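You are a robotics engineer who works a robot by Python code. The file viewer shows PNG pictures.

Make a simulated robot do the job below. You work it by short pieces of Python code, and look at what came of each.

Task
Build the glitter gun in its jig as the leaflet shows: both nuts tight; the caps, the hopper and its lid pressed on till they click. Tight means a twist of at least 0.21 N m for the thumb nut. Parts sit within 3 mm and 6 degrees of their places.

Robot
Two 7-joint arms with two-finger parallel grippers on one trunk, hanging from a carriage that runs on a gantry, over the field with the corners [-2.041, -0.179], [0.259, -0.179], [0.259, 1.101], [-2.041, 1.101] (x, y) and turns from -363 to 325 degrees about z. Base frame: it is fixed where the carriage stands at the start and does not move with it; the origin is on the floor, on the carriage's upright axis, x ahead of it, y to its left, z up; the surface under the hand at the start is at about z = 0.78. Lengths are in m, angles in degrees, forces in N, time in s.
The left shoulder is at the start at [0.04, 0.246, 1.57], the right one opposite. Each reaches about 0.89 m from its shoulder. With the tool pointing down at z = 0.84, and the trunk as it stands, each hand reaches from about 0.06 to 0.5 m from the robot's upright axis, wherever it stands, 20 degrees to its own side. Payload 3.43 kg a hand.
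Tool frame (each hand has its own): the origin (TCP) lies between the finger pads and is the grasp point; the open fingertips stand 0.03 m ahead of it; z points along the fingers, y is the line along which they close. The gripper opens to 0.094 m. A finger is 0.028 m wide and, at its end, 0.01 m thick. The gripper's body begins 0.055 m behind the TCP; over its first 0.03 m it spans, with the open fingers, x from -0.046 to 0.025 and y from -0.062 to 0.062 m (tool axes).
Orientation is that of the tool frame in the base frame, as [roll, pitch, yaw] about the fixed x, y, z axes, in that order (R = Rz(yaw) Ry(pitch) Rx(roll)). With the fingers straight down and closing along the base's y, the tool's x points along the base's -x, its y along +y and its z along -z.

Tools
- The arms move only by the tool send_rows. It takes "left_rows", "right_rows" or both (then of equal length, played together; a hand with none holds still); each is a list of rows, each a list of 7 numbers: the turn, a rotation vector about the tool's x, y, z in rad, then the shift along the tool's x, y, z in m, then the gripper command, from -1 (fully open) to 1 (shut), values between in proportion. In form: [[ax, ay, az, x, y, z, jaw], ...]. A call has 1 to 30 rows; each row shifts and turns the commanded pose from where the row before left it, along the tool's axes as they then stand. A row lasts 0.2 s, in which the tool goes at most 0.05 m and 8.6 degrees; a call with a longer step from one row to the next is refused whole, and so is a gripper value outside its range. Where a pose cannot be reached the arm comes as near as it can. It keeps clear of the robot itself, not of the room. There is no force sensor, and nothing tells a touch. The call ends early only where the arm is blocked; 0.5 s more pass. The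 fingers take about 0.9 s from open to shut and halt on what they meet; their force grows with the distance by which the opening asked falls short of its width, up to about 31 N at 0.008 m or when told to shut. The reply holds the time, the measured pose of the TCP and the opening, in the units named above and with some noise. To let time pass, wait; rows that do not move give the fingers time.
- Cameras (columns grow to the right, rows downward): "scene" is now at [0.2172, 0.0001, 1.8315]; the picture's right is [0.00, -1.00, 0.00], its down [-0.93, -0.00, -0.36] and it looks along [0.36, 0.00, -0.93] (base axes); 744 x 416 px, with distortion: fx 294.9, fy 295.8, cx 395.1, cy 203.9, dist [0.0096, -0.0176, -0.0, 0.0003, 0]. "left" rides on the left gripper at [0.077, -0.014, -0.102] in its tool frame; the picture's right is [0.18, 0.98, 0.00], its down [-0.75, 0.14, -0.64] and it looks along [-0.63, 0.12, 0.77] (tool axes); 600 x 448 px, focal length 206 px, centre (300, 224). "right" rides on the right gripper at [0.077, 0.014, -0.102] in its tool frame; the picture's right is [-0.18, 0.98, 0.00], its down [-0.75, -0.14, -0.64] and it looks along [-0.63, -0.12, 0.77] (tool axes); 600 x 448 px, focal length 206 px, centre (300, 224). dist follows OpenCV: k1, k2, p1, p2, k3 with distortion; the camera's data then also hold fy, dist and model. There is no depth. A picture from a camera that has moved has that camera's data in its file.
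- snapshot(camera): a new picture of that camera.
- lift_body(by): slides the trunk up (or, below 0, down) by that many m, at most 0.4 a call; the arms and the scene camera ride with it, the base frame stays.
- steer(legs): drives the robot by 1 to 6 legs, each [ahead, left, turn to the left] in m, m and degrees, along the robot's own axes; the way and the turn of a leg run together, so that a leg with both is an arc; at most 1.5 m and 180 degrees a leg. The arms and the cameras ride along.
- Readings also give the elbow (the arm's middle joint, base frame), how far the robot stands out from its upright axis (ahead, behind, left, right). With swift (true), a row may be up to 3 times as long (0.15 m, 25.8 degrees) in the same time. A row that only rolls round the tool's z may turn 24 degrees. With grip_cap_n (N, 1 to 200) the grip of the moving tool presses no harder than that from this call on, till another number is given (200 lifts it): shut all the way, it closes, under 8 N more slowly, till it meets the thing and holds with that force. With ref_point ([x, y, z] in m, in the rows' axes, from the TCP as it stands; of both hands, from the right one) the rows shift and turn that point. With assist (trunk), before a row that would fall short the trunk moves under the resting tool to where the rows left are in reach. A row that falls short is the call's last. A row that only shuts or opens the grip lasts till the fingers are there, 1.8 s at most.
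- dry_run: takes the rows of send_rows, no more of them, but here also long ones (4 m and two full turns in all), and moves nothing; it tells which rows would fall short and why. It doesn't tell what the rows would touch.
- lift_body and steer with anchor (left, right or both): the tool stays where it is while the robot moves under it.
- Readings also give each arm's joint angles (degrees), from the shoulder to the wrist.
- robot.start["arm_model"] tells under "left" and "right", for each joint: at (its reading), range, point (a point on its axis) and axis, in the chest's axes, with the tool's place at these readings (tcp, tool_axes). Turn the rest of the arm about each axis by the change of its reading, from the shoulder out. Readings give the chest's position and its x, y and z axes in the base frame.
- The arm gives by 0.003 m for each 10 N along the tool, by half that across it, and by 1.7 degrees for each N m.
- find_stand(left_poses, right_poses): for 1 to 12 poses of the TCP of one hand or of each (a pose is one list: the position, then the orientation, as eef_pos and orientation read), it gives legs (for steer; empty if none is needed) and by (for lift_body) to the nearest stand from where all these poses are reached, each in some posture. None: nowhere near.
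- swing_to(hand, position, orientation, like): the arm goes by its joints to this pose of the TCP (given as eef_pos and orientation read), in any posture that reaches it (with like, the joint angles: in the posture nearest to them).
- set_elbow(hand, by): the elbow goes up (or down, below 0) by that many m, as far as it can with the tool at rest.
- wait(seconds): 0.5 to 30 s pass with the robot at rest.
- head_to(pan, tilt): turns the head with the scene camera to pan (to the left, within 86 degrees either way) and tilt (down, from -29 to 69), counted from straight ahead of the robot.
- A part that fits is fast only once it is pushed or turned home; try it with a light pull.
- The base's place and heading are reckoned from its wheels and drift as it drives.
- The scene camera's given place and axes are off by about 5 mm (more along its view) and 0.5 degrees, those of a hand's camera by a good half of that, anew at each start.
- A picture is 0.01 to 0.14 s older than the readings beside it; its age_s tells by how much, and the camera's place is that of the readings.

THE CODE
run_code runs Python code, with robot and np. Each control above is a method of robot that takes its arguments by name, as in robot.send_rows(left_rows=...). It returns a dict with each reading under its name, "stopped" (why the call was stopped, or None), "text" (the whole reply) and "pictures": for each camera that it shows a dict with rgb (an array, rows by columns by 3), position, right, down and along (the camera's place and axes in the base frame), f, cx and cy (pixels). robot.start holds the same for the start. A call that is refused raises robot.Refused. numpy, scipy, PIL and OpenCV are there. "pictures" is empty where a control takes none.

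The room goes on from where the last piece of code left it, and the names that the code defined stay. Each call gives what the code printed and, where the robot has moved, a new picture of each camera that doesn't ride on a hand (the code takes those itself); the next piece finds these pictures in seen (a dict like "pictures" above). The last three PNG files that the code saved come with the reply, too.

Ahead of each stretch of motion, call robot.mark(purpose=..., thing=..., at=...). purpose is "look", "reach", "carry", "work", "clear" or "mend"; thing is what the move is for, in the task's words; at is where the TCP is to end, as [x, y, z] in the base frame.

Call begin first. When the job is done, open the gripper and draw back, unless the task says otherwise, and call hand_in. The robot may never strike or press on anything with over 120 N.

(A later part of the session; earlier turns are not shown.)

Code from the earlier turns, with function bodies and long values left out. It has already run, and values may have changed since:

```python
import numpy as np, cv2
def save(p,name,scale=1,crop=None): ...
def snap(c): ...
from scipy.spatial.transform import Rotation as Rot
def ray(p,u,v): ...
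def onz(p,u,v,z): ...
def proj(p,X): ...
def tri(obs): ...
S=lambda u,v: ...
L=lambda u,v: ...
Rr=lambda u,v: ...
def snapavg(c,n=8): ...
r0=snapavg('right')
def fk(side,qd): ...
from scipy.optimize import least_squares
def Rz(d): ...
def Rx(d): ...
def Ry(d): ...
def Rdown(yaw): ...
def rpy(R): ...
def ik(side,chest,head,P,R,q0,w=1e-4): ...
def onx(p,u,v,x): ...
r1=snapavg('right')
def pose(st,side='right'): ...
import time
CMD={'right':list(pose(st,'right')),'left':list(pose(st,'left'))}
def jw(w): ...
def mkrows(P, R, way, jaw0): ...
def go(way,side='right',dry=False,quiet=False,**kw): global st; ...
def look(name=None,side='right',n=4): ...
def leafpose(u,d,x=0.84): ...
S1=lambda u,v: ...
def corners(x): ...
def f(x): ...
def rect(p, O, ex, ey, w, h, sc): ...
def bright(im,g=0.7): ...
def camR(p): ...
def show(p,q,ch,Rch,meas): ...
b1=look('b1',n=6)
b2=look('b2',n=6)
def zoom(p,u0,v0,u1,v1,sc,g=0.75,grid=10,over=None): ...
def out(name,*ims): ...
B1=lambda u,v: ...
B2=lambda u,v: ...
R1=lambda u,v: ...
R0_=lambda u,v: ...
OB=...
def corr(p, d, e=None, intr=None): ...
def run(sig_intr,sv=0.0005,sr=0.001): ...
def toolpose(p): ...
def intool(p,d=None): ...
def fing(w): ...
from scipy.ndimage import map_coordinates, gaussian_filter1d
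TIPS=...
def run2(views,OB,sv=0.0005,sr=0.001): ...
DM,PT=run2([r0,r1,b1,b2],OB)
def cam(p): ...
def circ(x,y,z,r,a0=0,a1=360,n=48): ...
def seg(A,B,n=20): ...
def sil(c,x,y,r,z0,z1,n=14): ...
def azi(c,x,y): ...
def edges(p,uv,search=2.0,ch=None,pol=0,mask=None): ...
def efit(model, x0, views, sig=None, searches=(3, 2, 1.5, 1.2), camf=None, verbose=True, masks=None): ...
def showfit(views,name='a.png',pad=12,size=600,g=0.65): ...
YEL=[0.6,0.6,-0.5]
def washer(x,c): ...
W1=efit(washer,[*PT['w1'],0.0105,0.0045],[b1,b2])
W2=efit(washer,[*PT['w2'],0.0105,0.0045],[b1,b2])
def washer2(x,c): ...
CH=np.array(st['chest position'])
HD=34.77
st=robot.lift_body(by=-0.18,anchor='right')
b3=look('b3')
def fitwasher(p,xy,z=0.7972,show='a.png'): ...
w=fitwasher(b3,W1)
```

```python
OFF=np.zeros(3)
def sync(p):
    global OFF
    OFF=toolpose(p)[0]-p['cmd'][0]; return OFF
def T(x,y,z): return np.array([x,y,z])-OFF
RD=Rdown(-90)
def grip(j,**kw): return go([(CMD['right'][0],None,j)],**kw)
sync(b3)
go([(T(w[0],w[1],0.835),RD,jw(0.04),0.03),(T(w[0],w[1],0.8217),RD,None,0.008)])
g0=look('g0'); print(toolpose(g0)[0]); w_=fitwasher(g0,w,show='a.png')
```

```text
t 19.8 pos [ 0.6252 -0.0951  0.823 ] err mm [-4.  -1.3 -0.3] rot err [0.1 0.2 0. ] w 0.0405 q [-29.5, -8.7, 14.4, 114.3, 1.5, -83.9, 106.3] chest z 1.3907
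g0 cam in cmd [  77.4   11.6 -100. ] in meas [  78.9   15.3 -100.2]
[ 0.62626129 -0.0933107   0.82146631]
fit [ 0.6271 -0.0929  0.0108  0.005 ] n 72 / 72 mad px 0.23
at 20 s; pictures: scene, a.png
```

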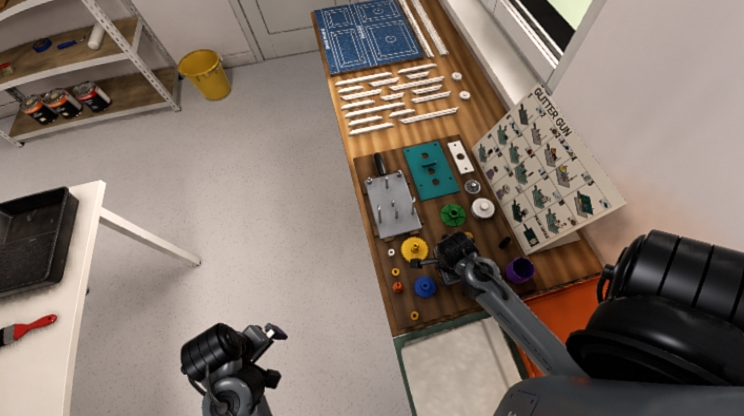

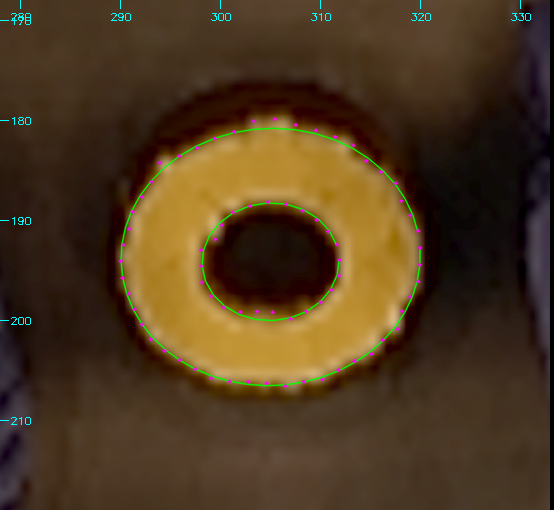

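```python
grip(1.0)
g1=look('g1')
def inhand(p,model,x0,show='a.png',**kw):
    # fit in the tool frame turned so that z is up: (X,Y,Z)=(-x,y,-z) of the tool
    F=np.diag([-1.,1,-1]); c=intool(p); c=dict(c,position=F@c['position'],right=F@c['right'],down=F@c['down'],along=F@c['along'])
    x=efit(model,x0,[p],camf=lambda x,i,p:c,**kw)
    if show: showfit([p],show)
    return x
zt=0.7972-toolpose(g0)[0][2]
h=inhand(g1,lambda x,c: washer([x[0],x[1],zt,x[2],x[3]],c),[0,0,0.0108,0.005])
robot.mark(purpose='carry',thing='first washer',at=[0.951,-0.013,0.834])
way=[(T(0.630,-0.093,0.85),RD,None,0.03),(T(0.68,-0.08,0.92),RD,None),(T(0.77,-0.04,0.962),RD,None),(T(0.89,-0.013,0.962),RD,None),(T(0.951,-0.013,0.95),RD,None,0.035)]
o=go(way,dry=True)
if 'every row' in o['text'] and 0.017<st['right_gripper_width']<0.024:
    go(way); c1=look('c1',n=6); save(c1,'b.png',2.5,(0,0,600,300))
    h=inhand(c1,lambda x,c: washer([x[0],x[1],zt,x[2],x[3]],c),[0,0,0.0108,0.005])
```

```text
t 20.5 pos [ 0.6254 -0.0952  0.823 ] err mm [-3.8 -1.4 -0.3] rot err [0.1 0.2 0. ] w 0.0202 q [-29.5, -8.7, 14.4, 114.3, 1.5, -83.8, 106.3] chest z 1.3907
g1 cam in cmd [  77.3   11.7 -100. ] in meas [  78.9   15.2 -100.2]
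fit [-0.0004  0.0001  0.0107  0.0049] n 63 / 72 mad px 0.34
11 rows: every row is in reach
t 23.3 pos [ 0.9499 -0.0121  0.9486] err mm [-2.5  2.7 -3. ] rot err [0.1 0.2 0. ] w 0.0201 q [25.9, 8.8, 16.6, 73.5, 2.7, -100.9, 103.3] chest z 1.3904
c1 cam in cmd [ 78.5  11.6 -98.8] in meas [  76.    13.7 -101.7]
fit [-0.0003  0.0001  0.0106  0.0051] n 62 / 72 mad px 0.28
at 23 s; pictures: scene, b.png, a.png
```

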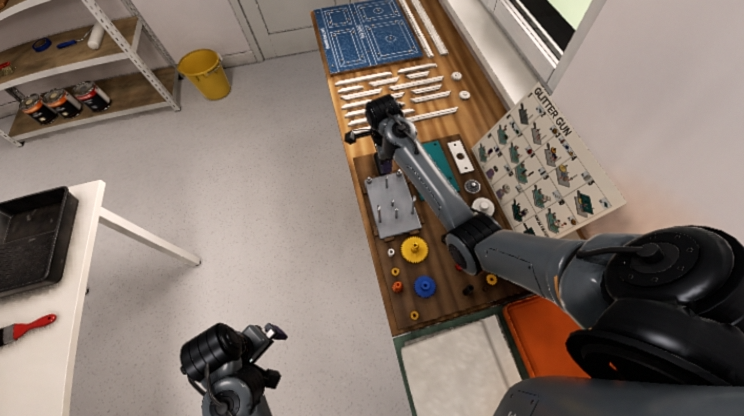

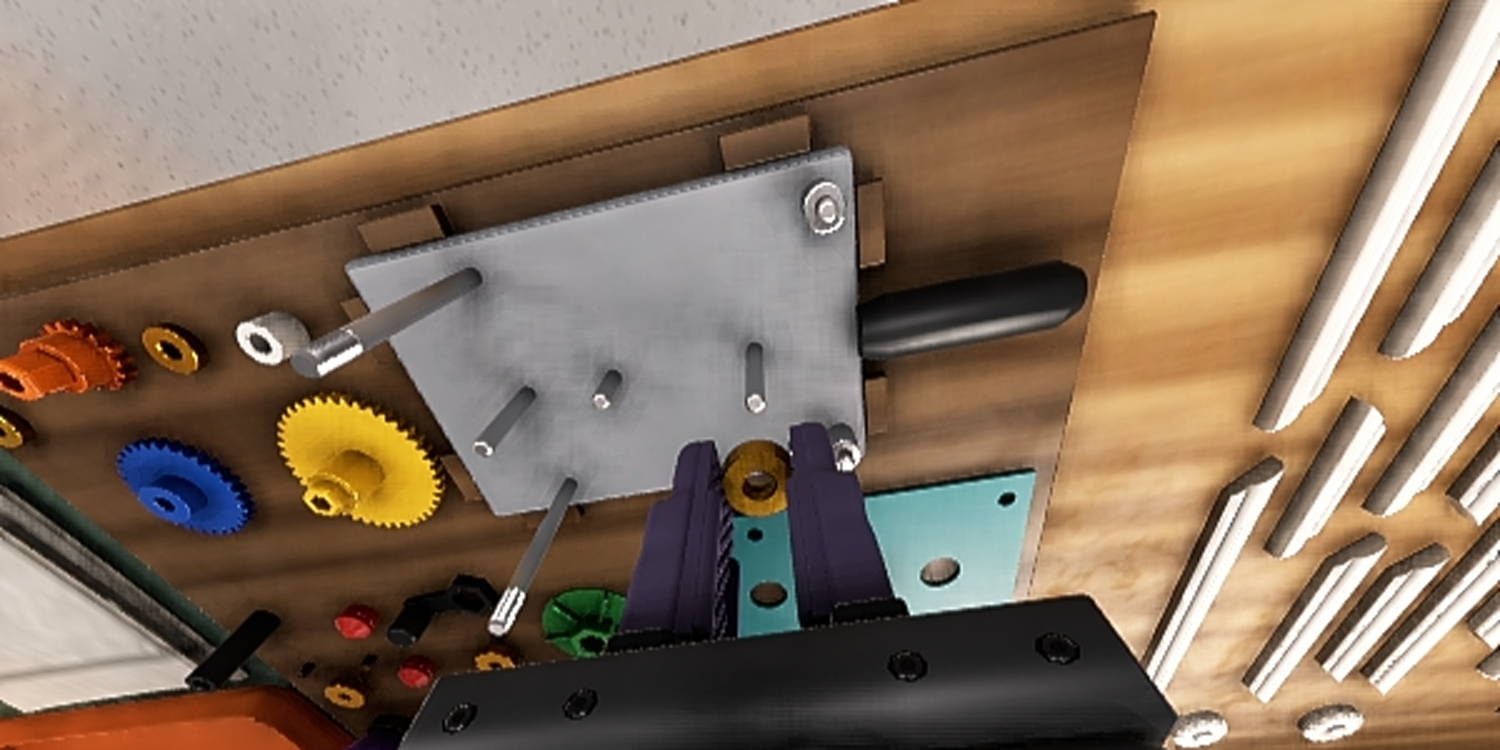

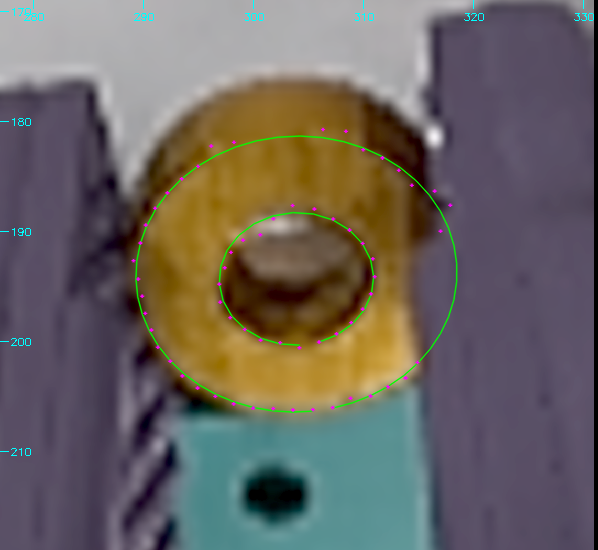

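```python
# jig parameters: 0 xA,1 yA,2 yaw,3 zplate,4 dB,5 dC,6 post half spacing,7 post dx,8 stud dx,9 stud half spacing,10 rp,11 zA,12 zB,13 zC,14 zP,15 zS(shoulder),16 rS,17 rpost
J0=np.array([0.8347,-0.0134,0,0.802,0.045,0.117,0.0528,0,0.151,0.052,0.004,0.859,0.8295,0.861,0.9127,0.824,0.008,0.004])
def jxy(J,a,b): return np.array([J[0]+a*np.cos(J[2])-b*np.sin(J[2]),J[1]+a*np.sin(J[2])+b*np.cos(J[2])])
def jpins(J): return dict(A=(*jxy(J,0,0),J[11]),B=(*jxy(J,J[4],0),J[12]),C=(*jxy(J,J[5],0),J[13]),PL=(*jxy(J,J[7],J[6]),J[14]),PR=(*jxy(J,J[7],-J[6]),J[14]),SL=(*jxy(J,J[8],J[9]),J[15]),SR=(*jxy(J,J[8],-J[9]),J[15]))
CHM=0.001
def jigcurves(J,c,which=('A','B','C','PL','PR','SL','SR'),zlow={}):
    o=[]
    for k,(x,y,z) in jpins(J).items():
        if k not in which: continue
        r_=J[16] if k[0]=='S' else J[17] if k[0]=='P' else J[10]; a=azi(c,x,y); z0=zlow.get(k,J[3])
        o+=sil(c,x,y,r_,z0+0.001,z-0.002,n=int(6+(z-z0)*200))
        if k not in zlow: o.append(circ(x,y,J[3],r_,a-60,a+60,10))
        if k[0]!='S': o.append(circ(x,y,z-CHM,r_,a+120,a+240,10))
    return o
def fingermask(p):
    im=p['rgbf']; c=intool(p); m=np.zeros(im.shape[:2],np.uint8); w_=p['w'] if 'w' in p else 0.094
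    for sg in(-1,1):
        pts=[[a*0.0145,sg*(w_/2+b),z] for a in(-1,1) for b,z in[(0,0.031),(0.011,0.031),(0.012,0.006),(0.021,0.003),(0.024,-0.055),(0,-0.055)]]
        cv2.fillConvexPoly(m,cv2.convexHull(np.round(proj(c,pts)).astype(np.int32)),1)
    cv2.fillConvexPoly(m,np.array([[150,275],[440,233],[480,290],[570,448],[90,448]],np.int32),1)
    return cv2.dilate(m,np.ones((3,3),np.uint8))>0
def jigba(views,J,which=None,sv=0.0007,sr=0.001,**kw):
    nv=len(views); n=len(J)
    x0=np.r_[J,DM,np.zeros(6*nv)]
    sig=np.r_[np.full(n,0.02),[0.002]*3,[0.0006]*3,np.tile([sr]*3+[sv]*3,nv)]
    x=efit(lambda x,c:jigcurves(x[:n],c,**c.get('jopt',{})),x0,views,sig=sig,camf=lambda x,i,p:corr(p,x[n:n+6],x[n+6+6*i:n+12+6*i]),verbose=False,masks=[fingermask(p) for p in views],**kw)
    print('J',np.round(x[:n],4)); print('d',np.round(np.degrees(x[n:n+3]),2),np.round(x[n+3:n+6]*1e3,2))
    e=x[n+6:].reshape(nv,6); print(np.hstack([np.round(np.degrees(e[:,:3]),2),np.round(e[:,3:]*1e3,1)]))
    return x[:n],x[n:n+6],e
J1,d_,e_=jigba([r1,b1,c1],J0,searches=(3,3,2,1.5,1.2))
out('a.png',zoom(c1,110,50,350,265,6,over=efit.over[2])); out('b.png',zoom(b1,370,0,570,180,6,over=efit.over[1])); out('c.png',zoom(r1,170,50,300,195,7,over=efit.over[0]))
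```

```text
Traceback (most recent call last):
  File "code27", line 31, in <module>
    J1,d_,e_=jigba([r1,b1,c1],J0,searches=(3,3,2,1.5,1.2))
             ~~~~~^^^^^^^^^^^^^^^^^^^^^^^^^^^^^^^^^^^^^^^^
  File "code27", line 27, in jigba
    x=efit(lambda x,c:jigcurves(x[:n],c,**c.get('jopt',{})),x0,views,sig=sig,camf=lambda x,i,p:corr(p,x[n:n+6],x[n+6+6*i:n+12+6*i]),verbose=False,masks=[fingermask(p) for p in views],**kw)
  File "code22", line 62, in efit
    o=least_squares(f,x,loss=rho,f_scale=1.5,x_scale='jac',diff_step=None,max_nfev=40); x=o.x
  File "code22", line 56, in f
    r_=[((uv-E)*n).sum(1)*w/0.3 for i,p in enumerate(views) for (uv,_),(E,n,w) in zip(curves(x,i,p),M[i])]
          ~~^~
ValueError: operands could not be broadcast together with shapes (15,2) (17,2)
at 23 s; pictures: none, as the robot has not moved
```

```python
NS=dict(A=16,B=10,C=16,PL=26,PR=26,SL=8,SR=8)
def jigcurves(J,c,which=('A','B','C','PL','PR','SL','SR'),zlow={}):
    o=[]
    for k,(x,y,z) in jpins(J).items():
        if k not in which: continue
        r_=J[16] if k[0]=='S' else J[17] if k[0]=='P' else J[10]; a=azi(c,x,y); z0=zlow.get(k,J[3])
        o+=sil(c,x,y,r_,z0+0.001,z-0.002,n=NS[k])
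        if k not in zlow: o.append(circ(x,y,J[3],r_,a-60,a+60,10))
        if k[0]!='S': o.append(circ(x,y,z-CHM,r_,a+120,a+240,10))
    return o
t0=time.time()
J1,d_,e_=jigba([r1,b1,c1],J0,searches=(3,3,2,1.5,1.2)); print(time.time()-t0)
out('a.png',zoom(c1,110,50,350,265,6,over=efit.over[2])); out('b.png',zoom(b1,370,0,570,180,6,over=efit.over[1])); out('c.png',zoom(r1,170,50,300,195,7,over=efit.over[0]))
```

```text
J [ 8.341e-01 -1.280e-02 -3.000e-04  8.023e-01  4.490e-02  1.146e-01
  5.280e-02  1.000e-04  1.506e-01  5.170e-02  3.900e-03  8.596e-01
  8.313e-01  8.642e-01  9.124e-01  8.226e-01  7.700e-03  3.900e-03]
d [0.21 0.12 0.2 ] [-3.33  0.16 -1.93]
[[ 0.06  0.01  0.02  0.5  -0.3   0.  ]
 [ 0.08  0.04 -0.   -0.5   0.5  -0.2 ]
 [-0.02 -0.03 -0.01  0.   -0.2   0.2 ]]
17.574187517166138
at 23 s; pictures: a.png, b.png, c.png
```

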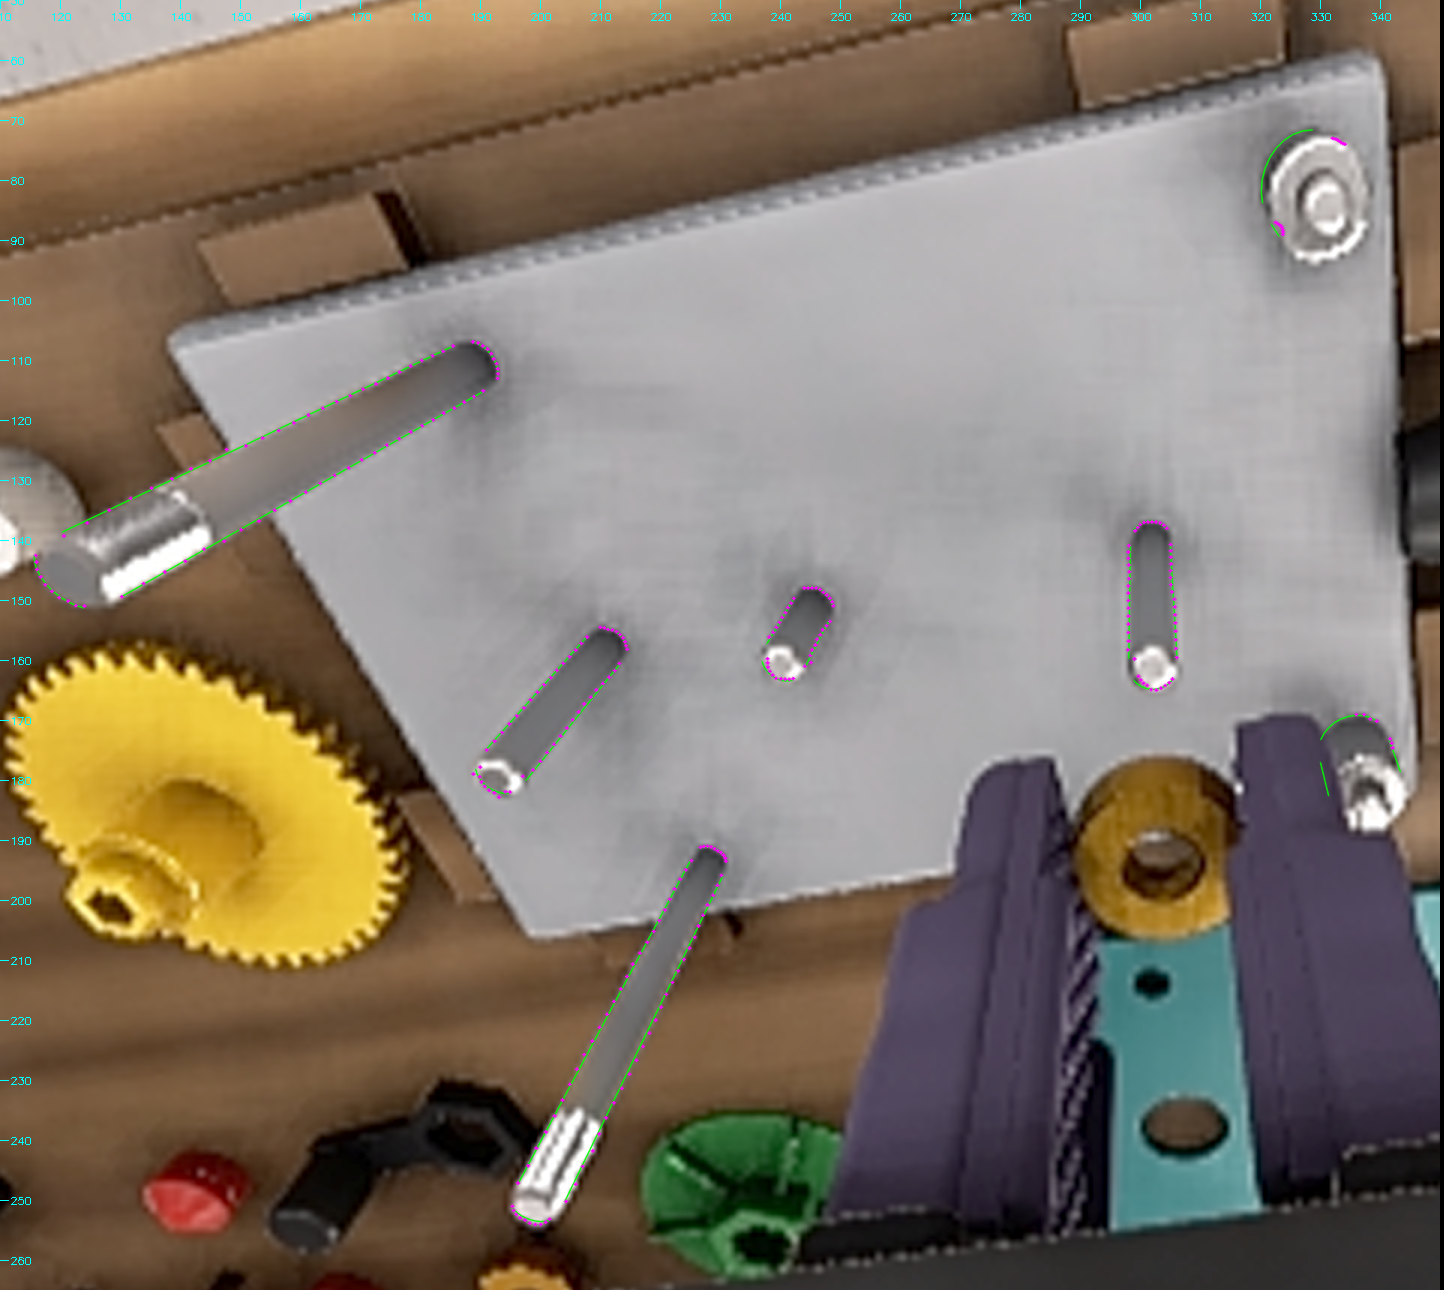

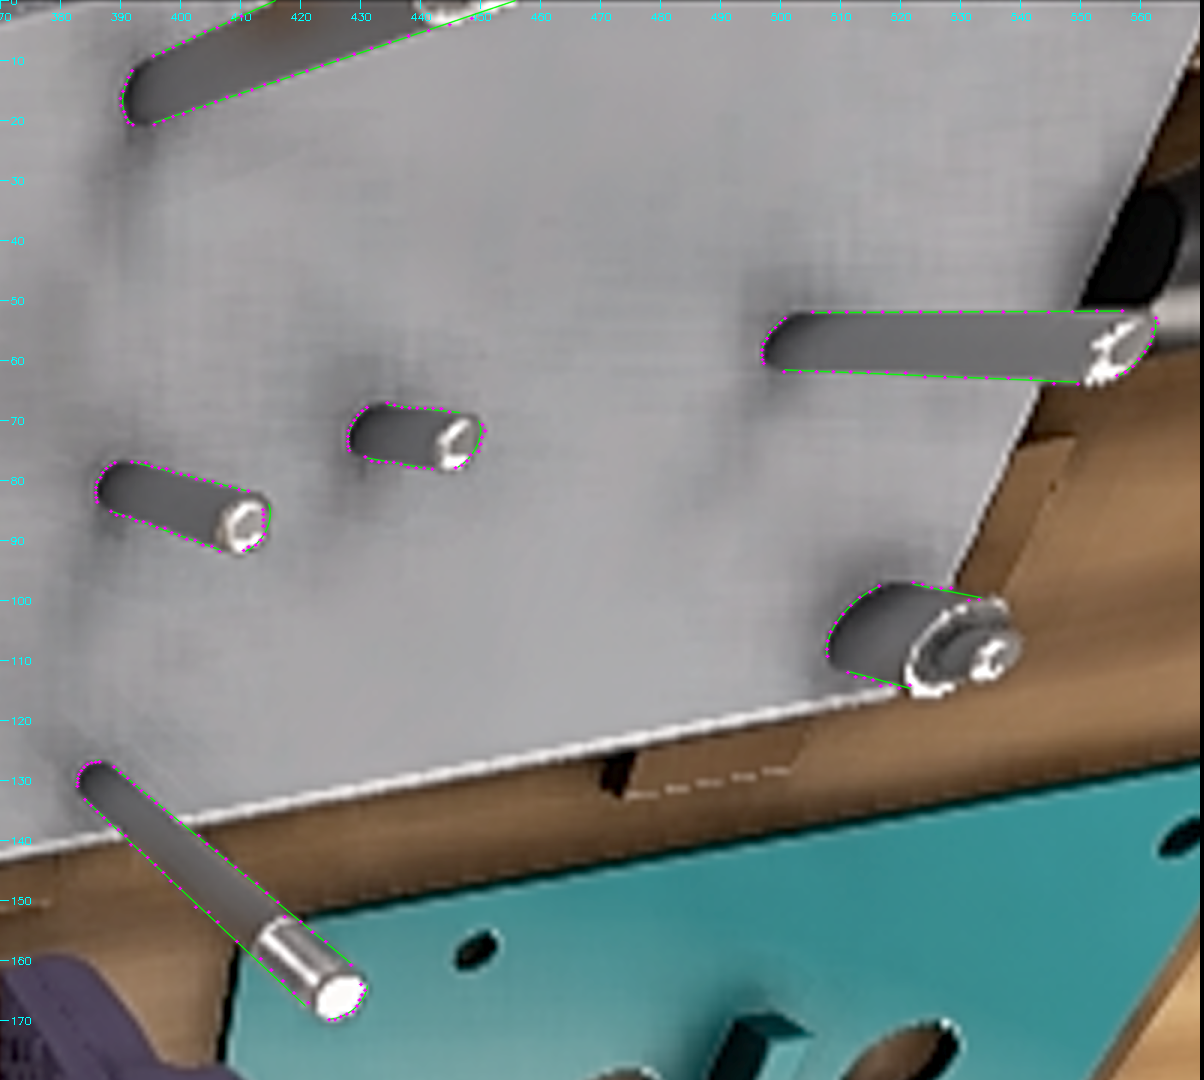

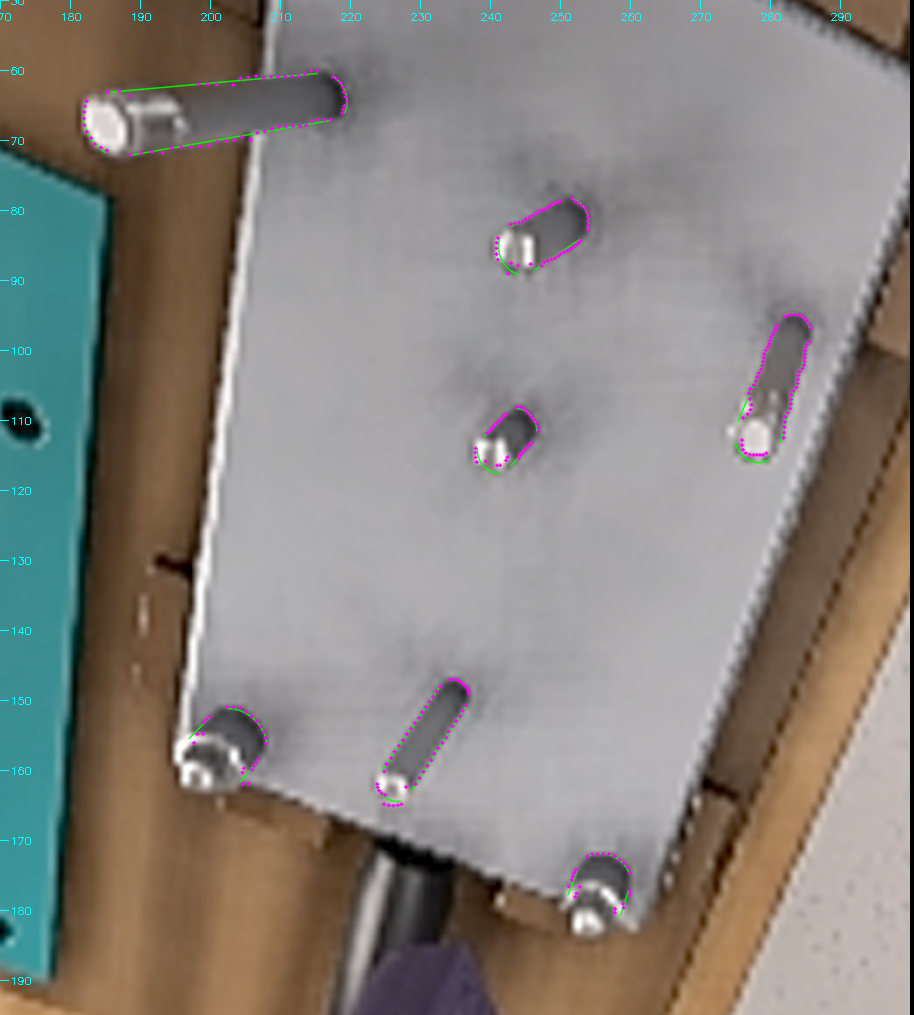

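```python
def efit(model,x0,views,sig=None,searches=(3,2,1.5,1.2),camf=None,verbose=True,masks=None,extra=None,nfev=25):
    x=np.array(x0,float); x0=x.copy(); camf=camf or (lambda x,i,p:cam(p))
    def curves(x,i,p):
        c=camf(x,i,p); ks=[k if isinstance(k,tuple) else (k,{}) for k in model(x,c)]
        uv=proj(c,np.vstack([k[0] for k in ks])); return uv,ks
    def split(uv,ks): return np.split(uv,np.cumsum([len(k[0]) for k in ks])[:-1])
    for sr_ in searches:
        M=[]
        for i,p in enumerate(views):
            uv,ks=curves(x,i,p); m=[edges(p,u_,sr_,mask=(masks[i] if masks else None),**k[1]) for u_,k in zip(split(uv,ks),ks)]
            M.append([np.concatenate([a[j] for a in m]) for j in range(3)])
        def f(x):
            r_=[((curves(x,i,p)[0]-M[i][0])*M[i][1]).sum(1)*M[i][2]/0.3 for i,p in enumerate(views)]
            if sig is not None: r_.append((x-x0)/np.array(sig))
            if extra: r_.append(extra(x))
            return np.concatenate(r_)
        nE=sum(len(m[0]) for m in M)
        def rho(z):
            r_=np.stack([np.log1p(z),1/(1+z),0*z]); r_[:,nE:]=np.stack([z[nE:],np.ones(len(z)-nE),np.zeros(len(z)-nE)]); return r_
        o=least_squares(f,x,loss=rho,f_scale=1.5,x_scale='jac',max_nfev=nfev,xtol=1e-6,ftol=1e-5); x=o.x
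    W=np.concatenate([m[2] for m in M]); rr=o.fun[:nE][W>0]*0.3; efit.mad=float(np.median(np.abs(rr)))*1.48; efit.n=len(rr); efit.cost=o.cost
    if verbose: print('fit',np.round(x,4),'n',len(rr),'/',nE,'mad px',round(efit.mad,2))
    efit.over=[[(u_,(0,255,0),'l') for u_ in split(*curves(x,i,p))]+[(M[i][0][M[i][2]>0],(255,0,255))] for i,p in enumerate(views)]
    return x
np.set_printoptions(suppress=True,linewidth=160)
def fullba(views,J,sv=0.0007,sr=0.001,**kw):
    nv=len(views); n=len(J)
    x0=np.r_[J,DM,0,0,0.001,np.zeros(6*nv)]
    sig=np.r_[np.full(n,0.02),[0.005]*3,[0.002]*3,0.001,0.0005,0.001,np.tile([sr]*3+[sv]*3,nv)]
    def extra(x):
        ct=intool(b2,x[n:n+6]); hw,dz,dw=x[n+6:n+9]
        return np.concatenate([(proj(ct,[a*(0.014+hw),b*(w_+dw)/2,0.03+dz])[0]-uv)/0.2 for (a,b,w_),uv in TIPS])
    x=efit(lambda x,c:jigcurves(x[:n],c,**c.get('jopt',{})),x0,views,sig=sig,camf=lambda x,i,p:corr(p,x[n:n+6],x[n+9+6*i:n+15+6*i]),verbose=False,masks=[fingermask(p) for p in views],extra=extra,**kw)
    print('J',np.round(x[:n],4)); print('d',np.round(np.degrees(x[n:n+3]),2),np.round(x[n+3:n+9]*1e3,2),'tips',np.round(extra(x)*.2,1),'mad',efit.mad)
    e=x[n+9:].reshape(nv,6); print(np.hstack([np.round(np.degrees(e[:,:3]),2),np.round(e[:,3:]*1e3,1)]))
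    return x[:n],x[n:n+6],e
J,DM,e_=fullba([r1,b1,c1],J1,searches=(2,1.5,1.2))
for p,e in zip([r1,b1,c1],e_): p['e']=e
h=inhand(c1,lambda x,c: washer([x[0],x[1],zt,x[2],x[3]],c),[0,0,0.0108,0.005])
def truetool(p):
    P,R=toolpose(p); e=p.get('e')
    if e is None: return P,R
    Re=Rot.from_rotvec(e[:3]).as_matrix(); o=cam(p)['position']; o0=corr(p,DM)['position']
    return o+Re@(P-o0),Re@R
def sync(p):
    global OFF
    OFF=truetool(p)[0]-p['cmd'][0]; return OFF
FL=np.diag([-1.,1,-1])
def heldworld(p,hv):
    P,R=truetool(p); return P+R@FL@np.array(hv)
print(truetool(c1)[0],heldworld(c1,[h[0],h[1],zt-0.007]),jpins(J)['C'])
```

```text
J [ 0.8342 -0.0129  0.0019  0.8029  0.045   0.1146  0.0528  0.      0.1506  0.0517  0.0039  0.8604  0.832   0.8649  0.9131  0.8214  0.0078  0.0039]
d [0.24 0.23 0.12] [-3.35  0.81 -2.42  0.07  0.05  1.57] tips [-0.1 -0.2  0.2 -0.   0.2  0.1 -0.2 -0.1  0.1  0.2  0.   0. ] mad 0.16973147588482046
[[ 0.05 -0.    0.02  0.4  -0.5   0.  ]
 [ 0.07  0.07 -0.01 -0.4   0.4  -0.3 ]
 [-0.03 -0.03 -0.01 -0.    0.2   0.3 ]]
fit [-0.0003  0.      0.0106  0.0051] n 62 / 72 mad px 0.27
[ 0.94952882 -0.01298467  0.94879466] [ 0.94950612 -0.01266418  0.91752879] (np.float64(0.9488159232481231), np.float64(-0.012642500516986331), np.float64(0.8649131492970183))
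at 23 s; pictures: a.png
```

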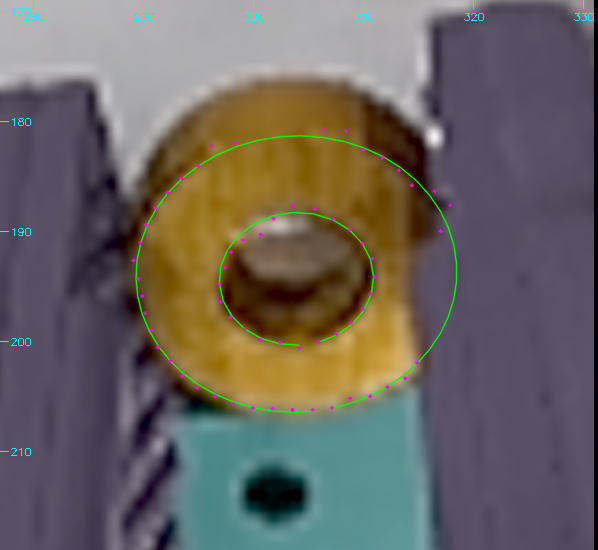

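```python
def locate(p,which=('A','B','C','PL','PR','SL','SR'),zlow={},extra_curves=None,mask=None,show=None,searches=(3,2,1.3),sv=0.0012,sr=0.001,x0=None):
    m=fingermask(p) if mask is None else (fingermask(p)|mask)
    p['jopt']=dict(which=which,zlow=zlow)
    e=efit(lambda x,c:jigcurves(J,c,which,zlow)+(extra_curves(c) if extra_curves else []),np.zeros(6) if x0 is None else x0,[p],sig=[sr]*3+[sv]*3,camf=lambda x,i,p:corr(p,DM,x),verbose=False,masks=[m],searches=searches)
    p['e']=e; print('locate',np.round(np.degrees(e[:3]),2),np.round(e[3:]*1e3,2),'n',efit.n,'mad',round(efit.mad,2),'tool',np.round(truetool(p)[0],4))
    if show: showfit([p],show,size=1300)
    return sync(p)
def heldmask(p,hv,r,z0,z1):
    m=np.zeros(p['rgb'].shape[:2],np.uint8); pts=np.vstack([circ(hv[0],hv[1],z,r) for z in(z0,z1)])@FL
    cv2.fillConvexPoly(m,cv2.convexHull(np.round(proj(intool(p),pts)).astype(np.int32)),1); return cv2.dilate(m,np.ones((5,5),np.uint8))>0
for p in (b2,b3,g0): p.pop('e',None)
W1=efit(washer2,[*W1,0.7905],[b1,b2,b3,g0],searches=(2,1.2,1))
ZW=0.7978; zt=ZW-toolpose(g0)[0][2]
h=inhand(c1,lambda x,c: washer([x[0],x[1],zt,x[2],x[3]],c),[0,0,0.0108,0.005],show=None)
HV=np.array([h[0],h[1],zt-0.007]); print(HV)
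def aim(p,hv,X):
    # commanded position that puts the held point hv on the world point X, from the last located picture
    return p['cmd'][0]+np.array(X)-heldworld(p,hv)
C=np.array(jpins(J)['C'])
go([(aim(c1,HV,C+[0,0,0.004]),RD,None,0.025)])
c2=look('c2'); locate(c2,mask=heldmask(c2,HV,0.011,HV[2],HV[2]+0.007),show='a.png')
print('held-pin mm',np.round((heldworld(c2,HV)-C)*1e3,2))
```

```text
fit [ 0.6278 -0.0922  0.7982  0.0108  0.0046  0.7988] n 347 / 368 mad px 0.51
fit [-0.0006  0.0001  0.0105  0.0051] n 62 / 72 mad px 0.26
[-0.00063726  0.00009591 -0.03066631]
t 24.2 pos [ 0.9493 -0.0157  0.8993] err mm [-2.4 -0.6 -3.1] rot err [0.2 0.2 0. ] w 0.0201 q [25.3, 8.5, 17.1, 66.5, 3.2, -93.3, 102.4] chest z 1.3905
c2 cam in cmd [ 77.   13.3 -99. ] in meas [  78.    15.3 -101.9]
locate [-0.01  0.05 -0.04] [-1.42 -0.18 -0.75] n 268 mad 0.22 tool [ 0.9492 -0.0152  0.8988]
held-pin mm [ 0.45 -1.93  3.24]
at 24 s; pictures: scene, a.png
```

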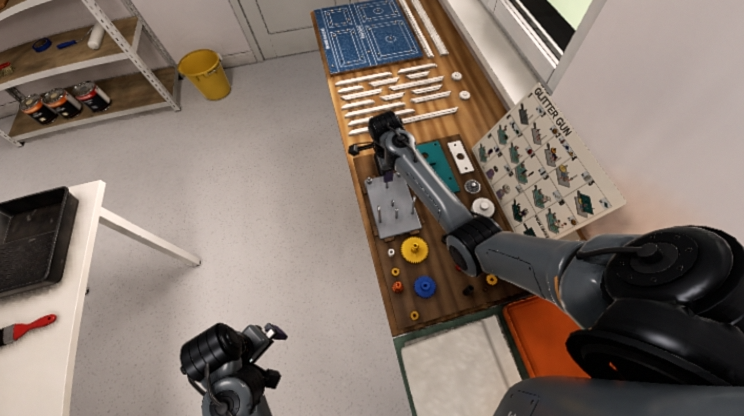

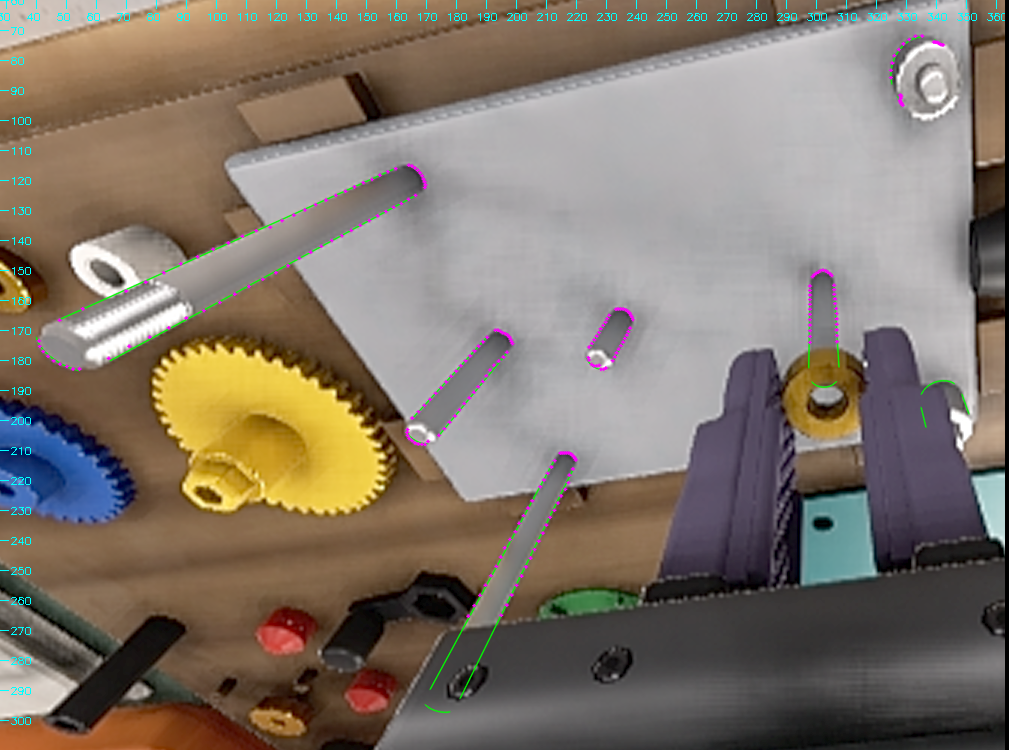

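```python
go([(aim(c2,HV,C+[0,0,0.002]),RD,None)])
c3=look('c3'); locate(c3,mask=heldmask(c3,HV,0.011,HV[2],HV[2]+0.007))
print('held-pin mm',np.round((heldworld(c3,HV)-C)*1e3,2))
```

```text
t 24.7 pos [ 0.95   -0.0138  0.8987] err mm [-1.2 -0.6 -2.5] rot err [0.1 0.2 0. ] w 0.0201 q [25.4, 8.4, 16.8, 66.5, 3.3, -93.3, 102.6] chest z 1.3904
c3 cam in cmd [ 77.1  12.1 -98.2] in meas [  77.9   12.9 -100.6]
locate [-0.06  0.04 -0.05] [-0.33 -0.34  1.14] n 267 mad 0.23 tool [ 0.9486 -0.0134  0.8987]
held-pin mm [-0.2  -0.04  3.11]
at 25 s; pictures: scene
```

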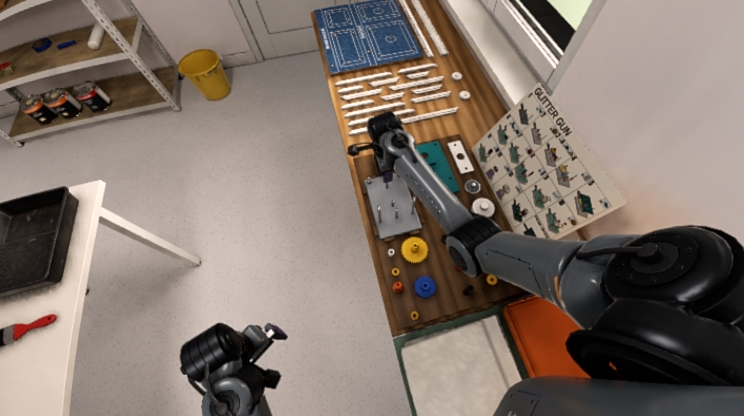

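```python
def down(dz,v=0.006,j=None,**kw): return go([(CMD['right'][0]+[0,0,-dz],None,j,v)],**kw)
down(0.013,0.004)
c4=look('c4'); locate(c4,mask=heldmask(c4,HV,0.011,HV[2],HV[2]+0.007))
print('held-pin mm',np.round((heldworld(c4,HV)-C)*1e3,2))
out('a.png',zoom(c3,270,150,340,220,9),zoom(c4,270,150,340,220,9))
```

```text
t 25.9 pos [ 0.9484 -0.0139  0.8859] err mm [-2.8 -0.7 -2.3] rot err [0.2 0.2 0. ] w 0.0201 q [25.5, 8.3, 16.9, 64.1, 3.5, -91.1, 102.3] chest z 1.3904
c4 cam in cmd [ 77.7  12.3 -98.6] in meas [  78.8   14.7 -100.7]
locate [-0.03  0.06  0.05] [-0.14 -1.17  0.46] n 252 mad 0.23 tool [ 0.9488 -0.0136  0.8854]
held-pin mm [  0.04  -0.26 -10.16]
at 26 s; pictures: scene, a.png
```

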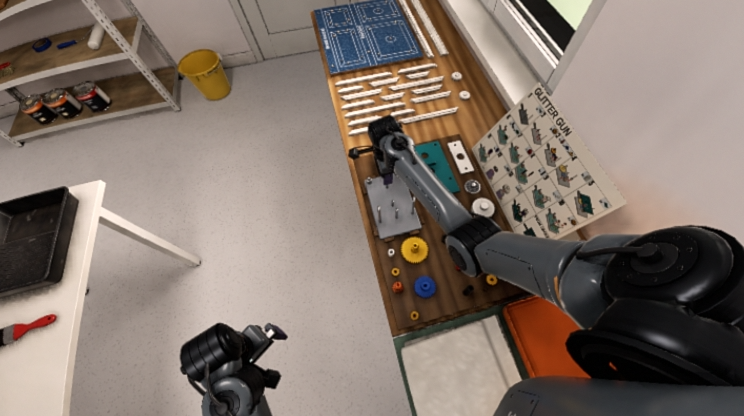

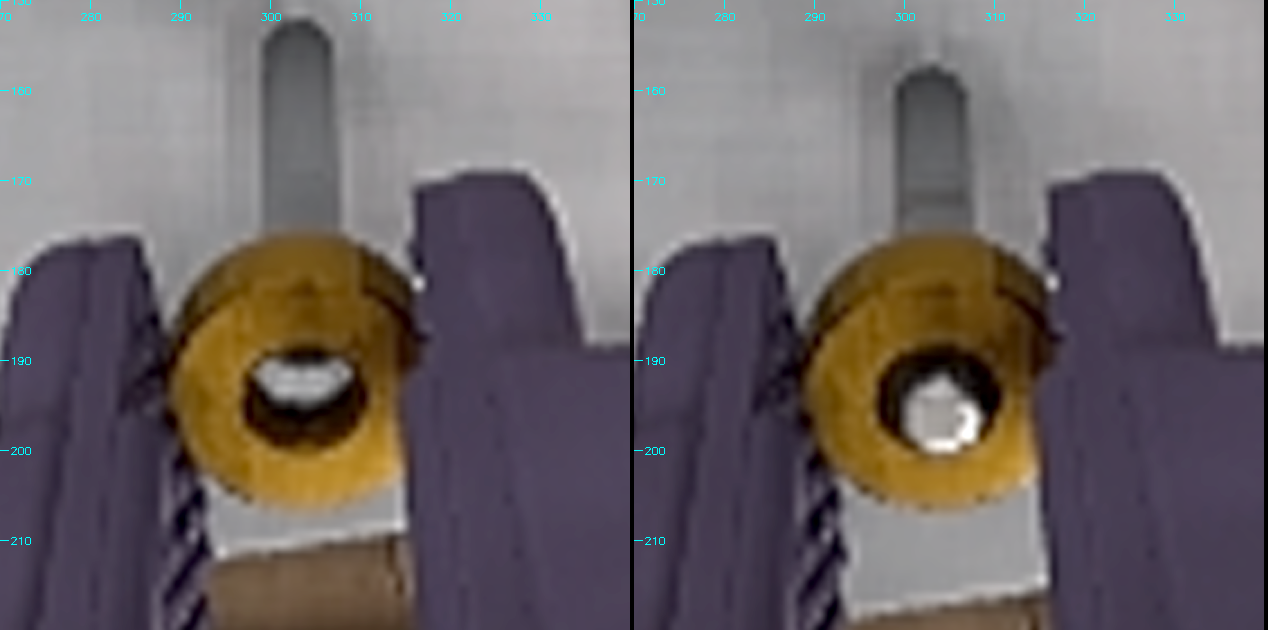

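```python
def onx_tool(u,v,x=0.014):
    c=intool(b2); d=ray(c,u,v); return np.round((c['position']+d*(x-c['position'][0])/d[0])*1e3,1)
print([onx_tool(*uv) for uv in [(344,167.5),(350.5,185),(360,185.5),(380,237),(357,241),(390,236)]])
dz=heldworld(c4,HV)[2]-J[3]-0.0005
down(dz,0.012)
c5=look('c5'); locate(c5,mask=heldmask(c5,HV,0.011,HV[2],HV[2]+0.007)); print('held',np.round(heldworld(c5,HV),4))
robot.mark(purpose='clear',thing='first washer',at=[0.949,-0.013,0.93])
grip(jw(0.036))
c6=look('c6'); out('a.png',zoom(c5,260,150,350,230,7),zoom(c6,260,150,350,230,7))
save(snapavg('scene'),'b.png',8,(335,85,445,200))
```

```text
[array([14. , 30.2, 28. ]), array([14. , 30. ,  3.9]), array([14. , 35. ,  1.7]), array([ 14. ,  33.6, -41.5]), array([ 14. ,  23.9, -42. ]), array([ 14. ,  37.6, -41.7])]
t 27.2 pos [ 0.9505 -0.0137  0.8339] err mm [-0.7 -0.5 -3. ] rot err [0.1 0.2 0. ] w 0.0201 q [27.4, 8.5, 17.3, 53.2, 3.8, -81.9, 101.7] chest z 1.3905
c5 cam in cmd [ 76.1  13.8 -99.2] in meas [  76.8   14.1 -102.1]
locate [-0.06 -0.04 -0.03] [-1.11  0.66  0.55] n 189 mad 0.17 tool [ 0.9494 -0.0134  0.8348]
held [ 0.9494 -0.0127  0.8042]
t 27.9 pos [ 0.9505 -0.0137  0.834 ] err mm [-0.7 -0.5 -2.9] rot err [0.1 0.2 0. ] w 0.0362 q [27.4, 8.5, 17.2, 53.2, 3.8, -81.9, 101.7] chest z 1.3905
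c6 cam in cmd [ 76.2  13.9 -99.2] in meas [  76.9   14.2 -102. ]
at 28 s; pictures: scene, a.png, b.png
```

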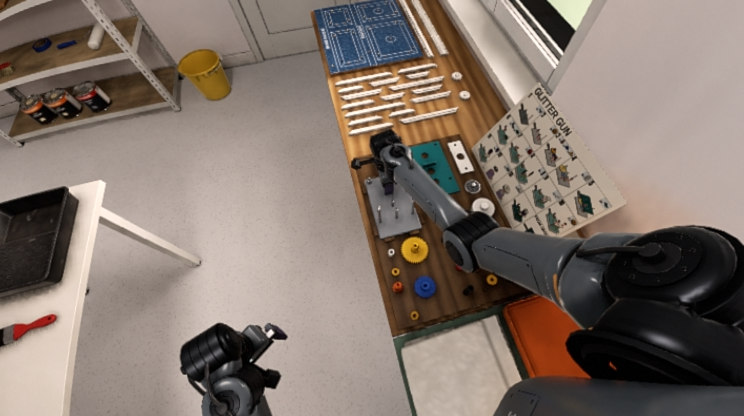

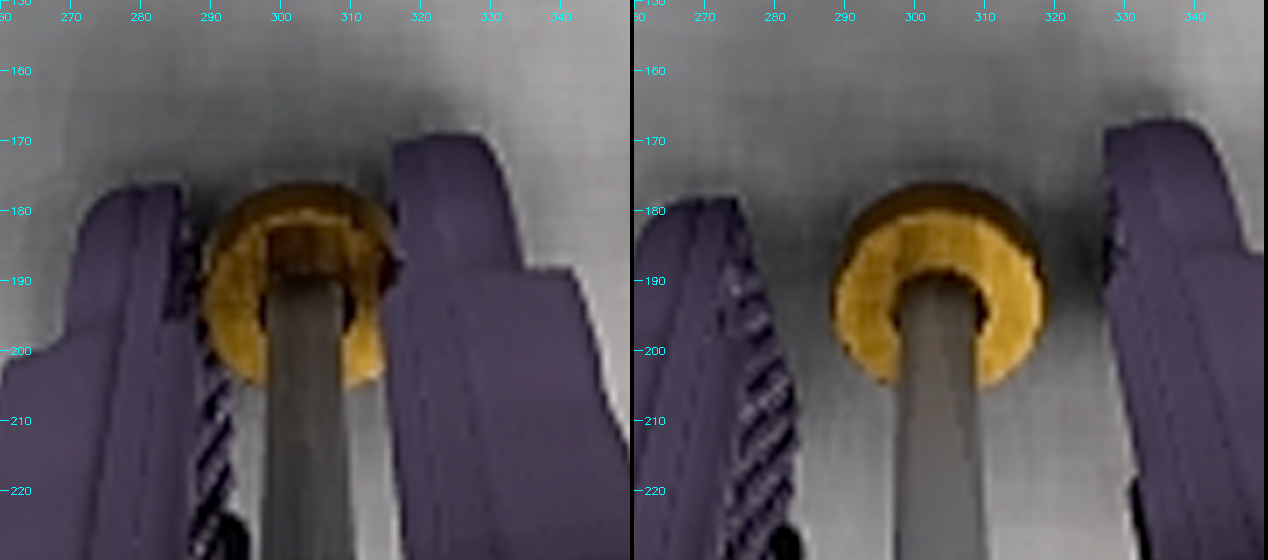

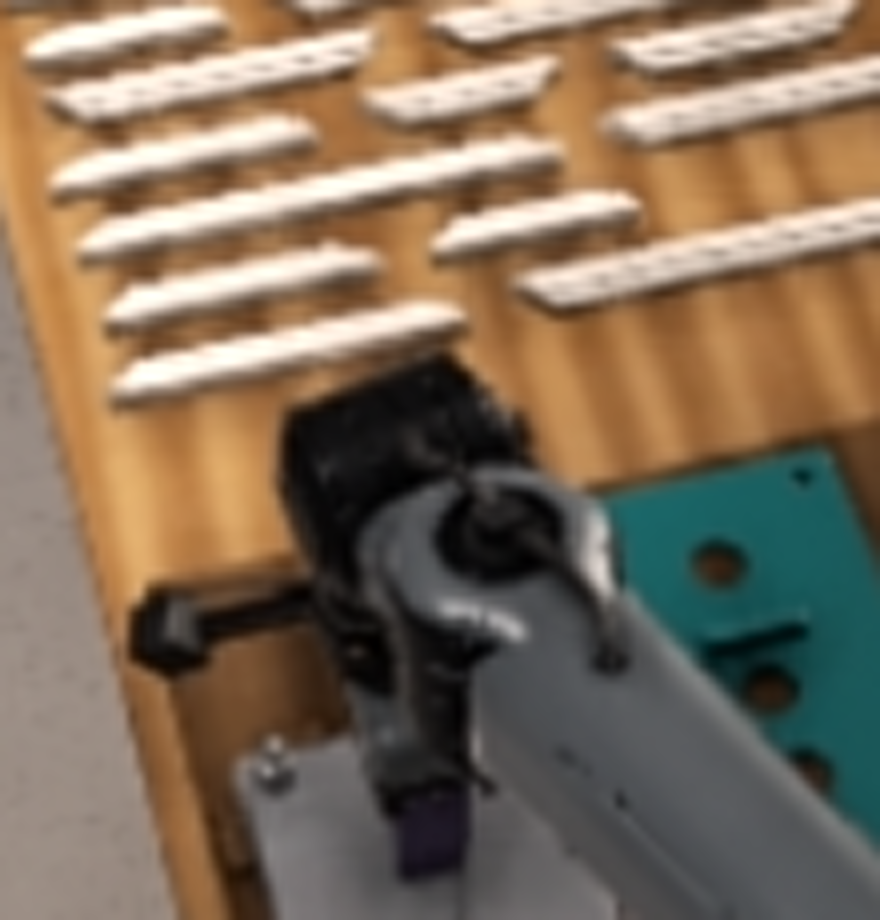

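```python
RCH=Rz(34.77); CH0=np.array([0.2548,0.0218,1.3905])
def fkw(p): 
    P,R,_=fk('right',p['q']); return RCH@P+CH0,RCH@R
for p in (c1,c2,c3,c4,c5):
    Pt,Rt=truetool(p); print(p['name'],'true-FK',np.round((Pt-fkw(p)[0])*1e3,1),'true-meas',np.round((Pt-p['meas'][0])*1e3,1),'true-cam',np.round((Pt-toolpose(p)[0])*1e3,1),'true-cmd',np.round((Pt-p['cmd'][0])*1e3,1),'rot',np.round(np.degrees(Rot.from_matrix(Rt@p['cmd'][1].T).as_rotvec()),2))
for p in (b3,g0,g1): print(p['name'],'cam-FK',np.round((toolpose(p)[0]-fkw(p)[0])*1e3,1),'cam-meas',np.round((toolpose(p)[0]-p['meas'][0])*1e3,1))
R00=Rdown(0)
way=[(T(0.949,-0.013,0.915),RD,None,0.04),(T(0.915,-0.005,0.962),Rdown(-78),None),(T(0.77,0.025,0.962),Rdown(-35),None),(T(0.672,0.037,0.885),R00,jw(0.038))]
o=go(way,dry=True)
if 'every row' in o['text']:
    go(way[:1],quiet=True) if False else None
    robot.mark(purpose='reach',thing='second washer',at=[0.672,0.037,0.822])
    go(way); d1=look('d1'); save(d1,'b.png',2.5,(0,0,600,300))
```

```text
c1 true-FK [-1.9 -0.6 -1.4] true-meas [-0.4 -0.9  0.2] true-cam [0.  0.1 0.3] true-cmd [-2.9  1.8 -2.8] rot [0.09 0.12 0.06]
c2 true-FK [-1.   0.2 -1. ] true-meas [-0.1  0.5 -0.5] true-cam [-1.6 -0.2 -0.7] true-cmd [-2.4 -0.1 -3.6] rot [0.05 0.13 0.14]
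c3 true-FK [-1.5 -0.6 -1.7] true-meas [-1.4  0.4 -0. ] true-cam [-0.5 -0.4  1.2] true-cmd [-2.6 -0.1 -2.5] rot [0.06 0.12 0.09]
c4 true-FK [-0.3 -0.9 -0.4] true-meas [ 0.4  0.3 -0.5] true-cam [-0.2 -1.2  0.5] true-cmd [-2.4 -0.4 -2.8] rot [0.06 0.15 0.04]
c5 true-FK [-0.8 -0.7 -0.4] true-meas [-1.1  0.3  0.9] true-cam [-1.1  0.6  0.6] true-cmd [-1.8 -0.2 -2. ] rot [0.04 0.16 0.08]
b3 cam-FK [ 0.4  1.  -0.7] cam-meas [ 2.   1.7 -1.7]
g0 cam-FK [-0.4 -0.5 -0.6] cam-meas [ 1.1  1.8 -1.5]
g1 cam-FK [-0.6 -0.7 -0.6] cam-meas [ 1.   1.8 -1.5]
16 rows: every row is in reach
t 31.8 pos [0.6726 0.0366 0.8846] err mm [-1.2 -0.6 -2.4] rot err [-0.1  0.3 -0.2] w 0.0381 q [-11.8, -7.2, 8.1, 110.6, -32.8, -99.5, 57.9] chest z 1.3909
d1 cam in cmd [ 78.2  13.3 -99.5] in meas [  77.6   13.5 -101.5]
at 32 s; pictures: scene, b.png
```

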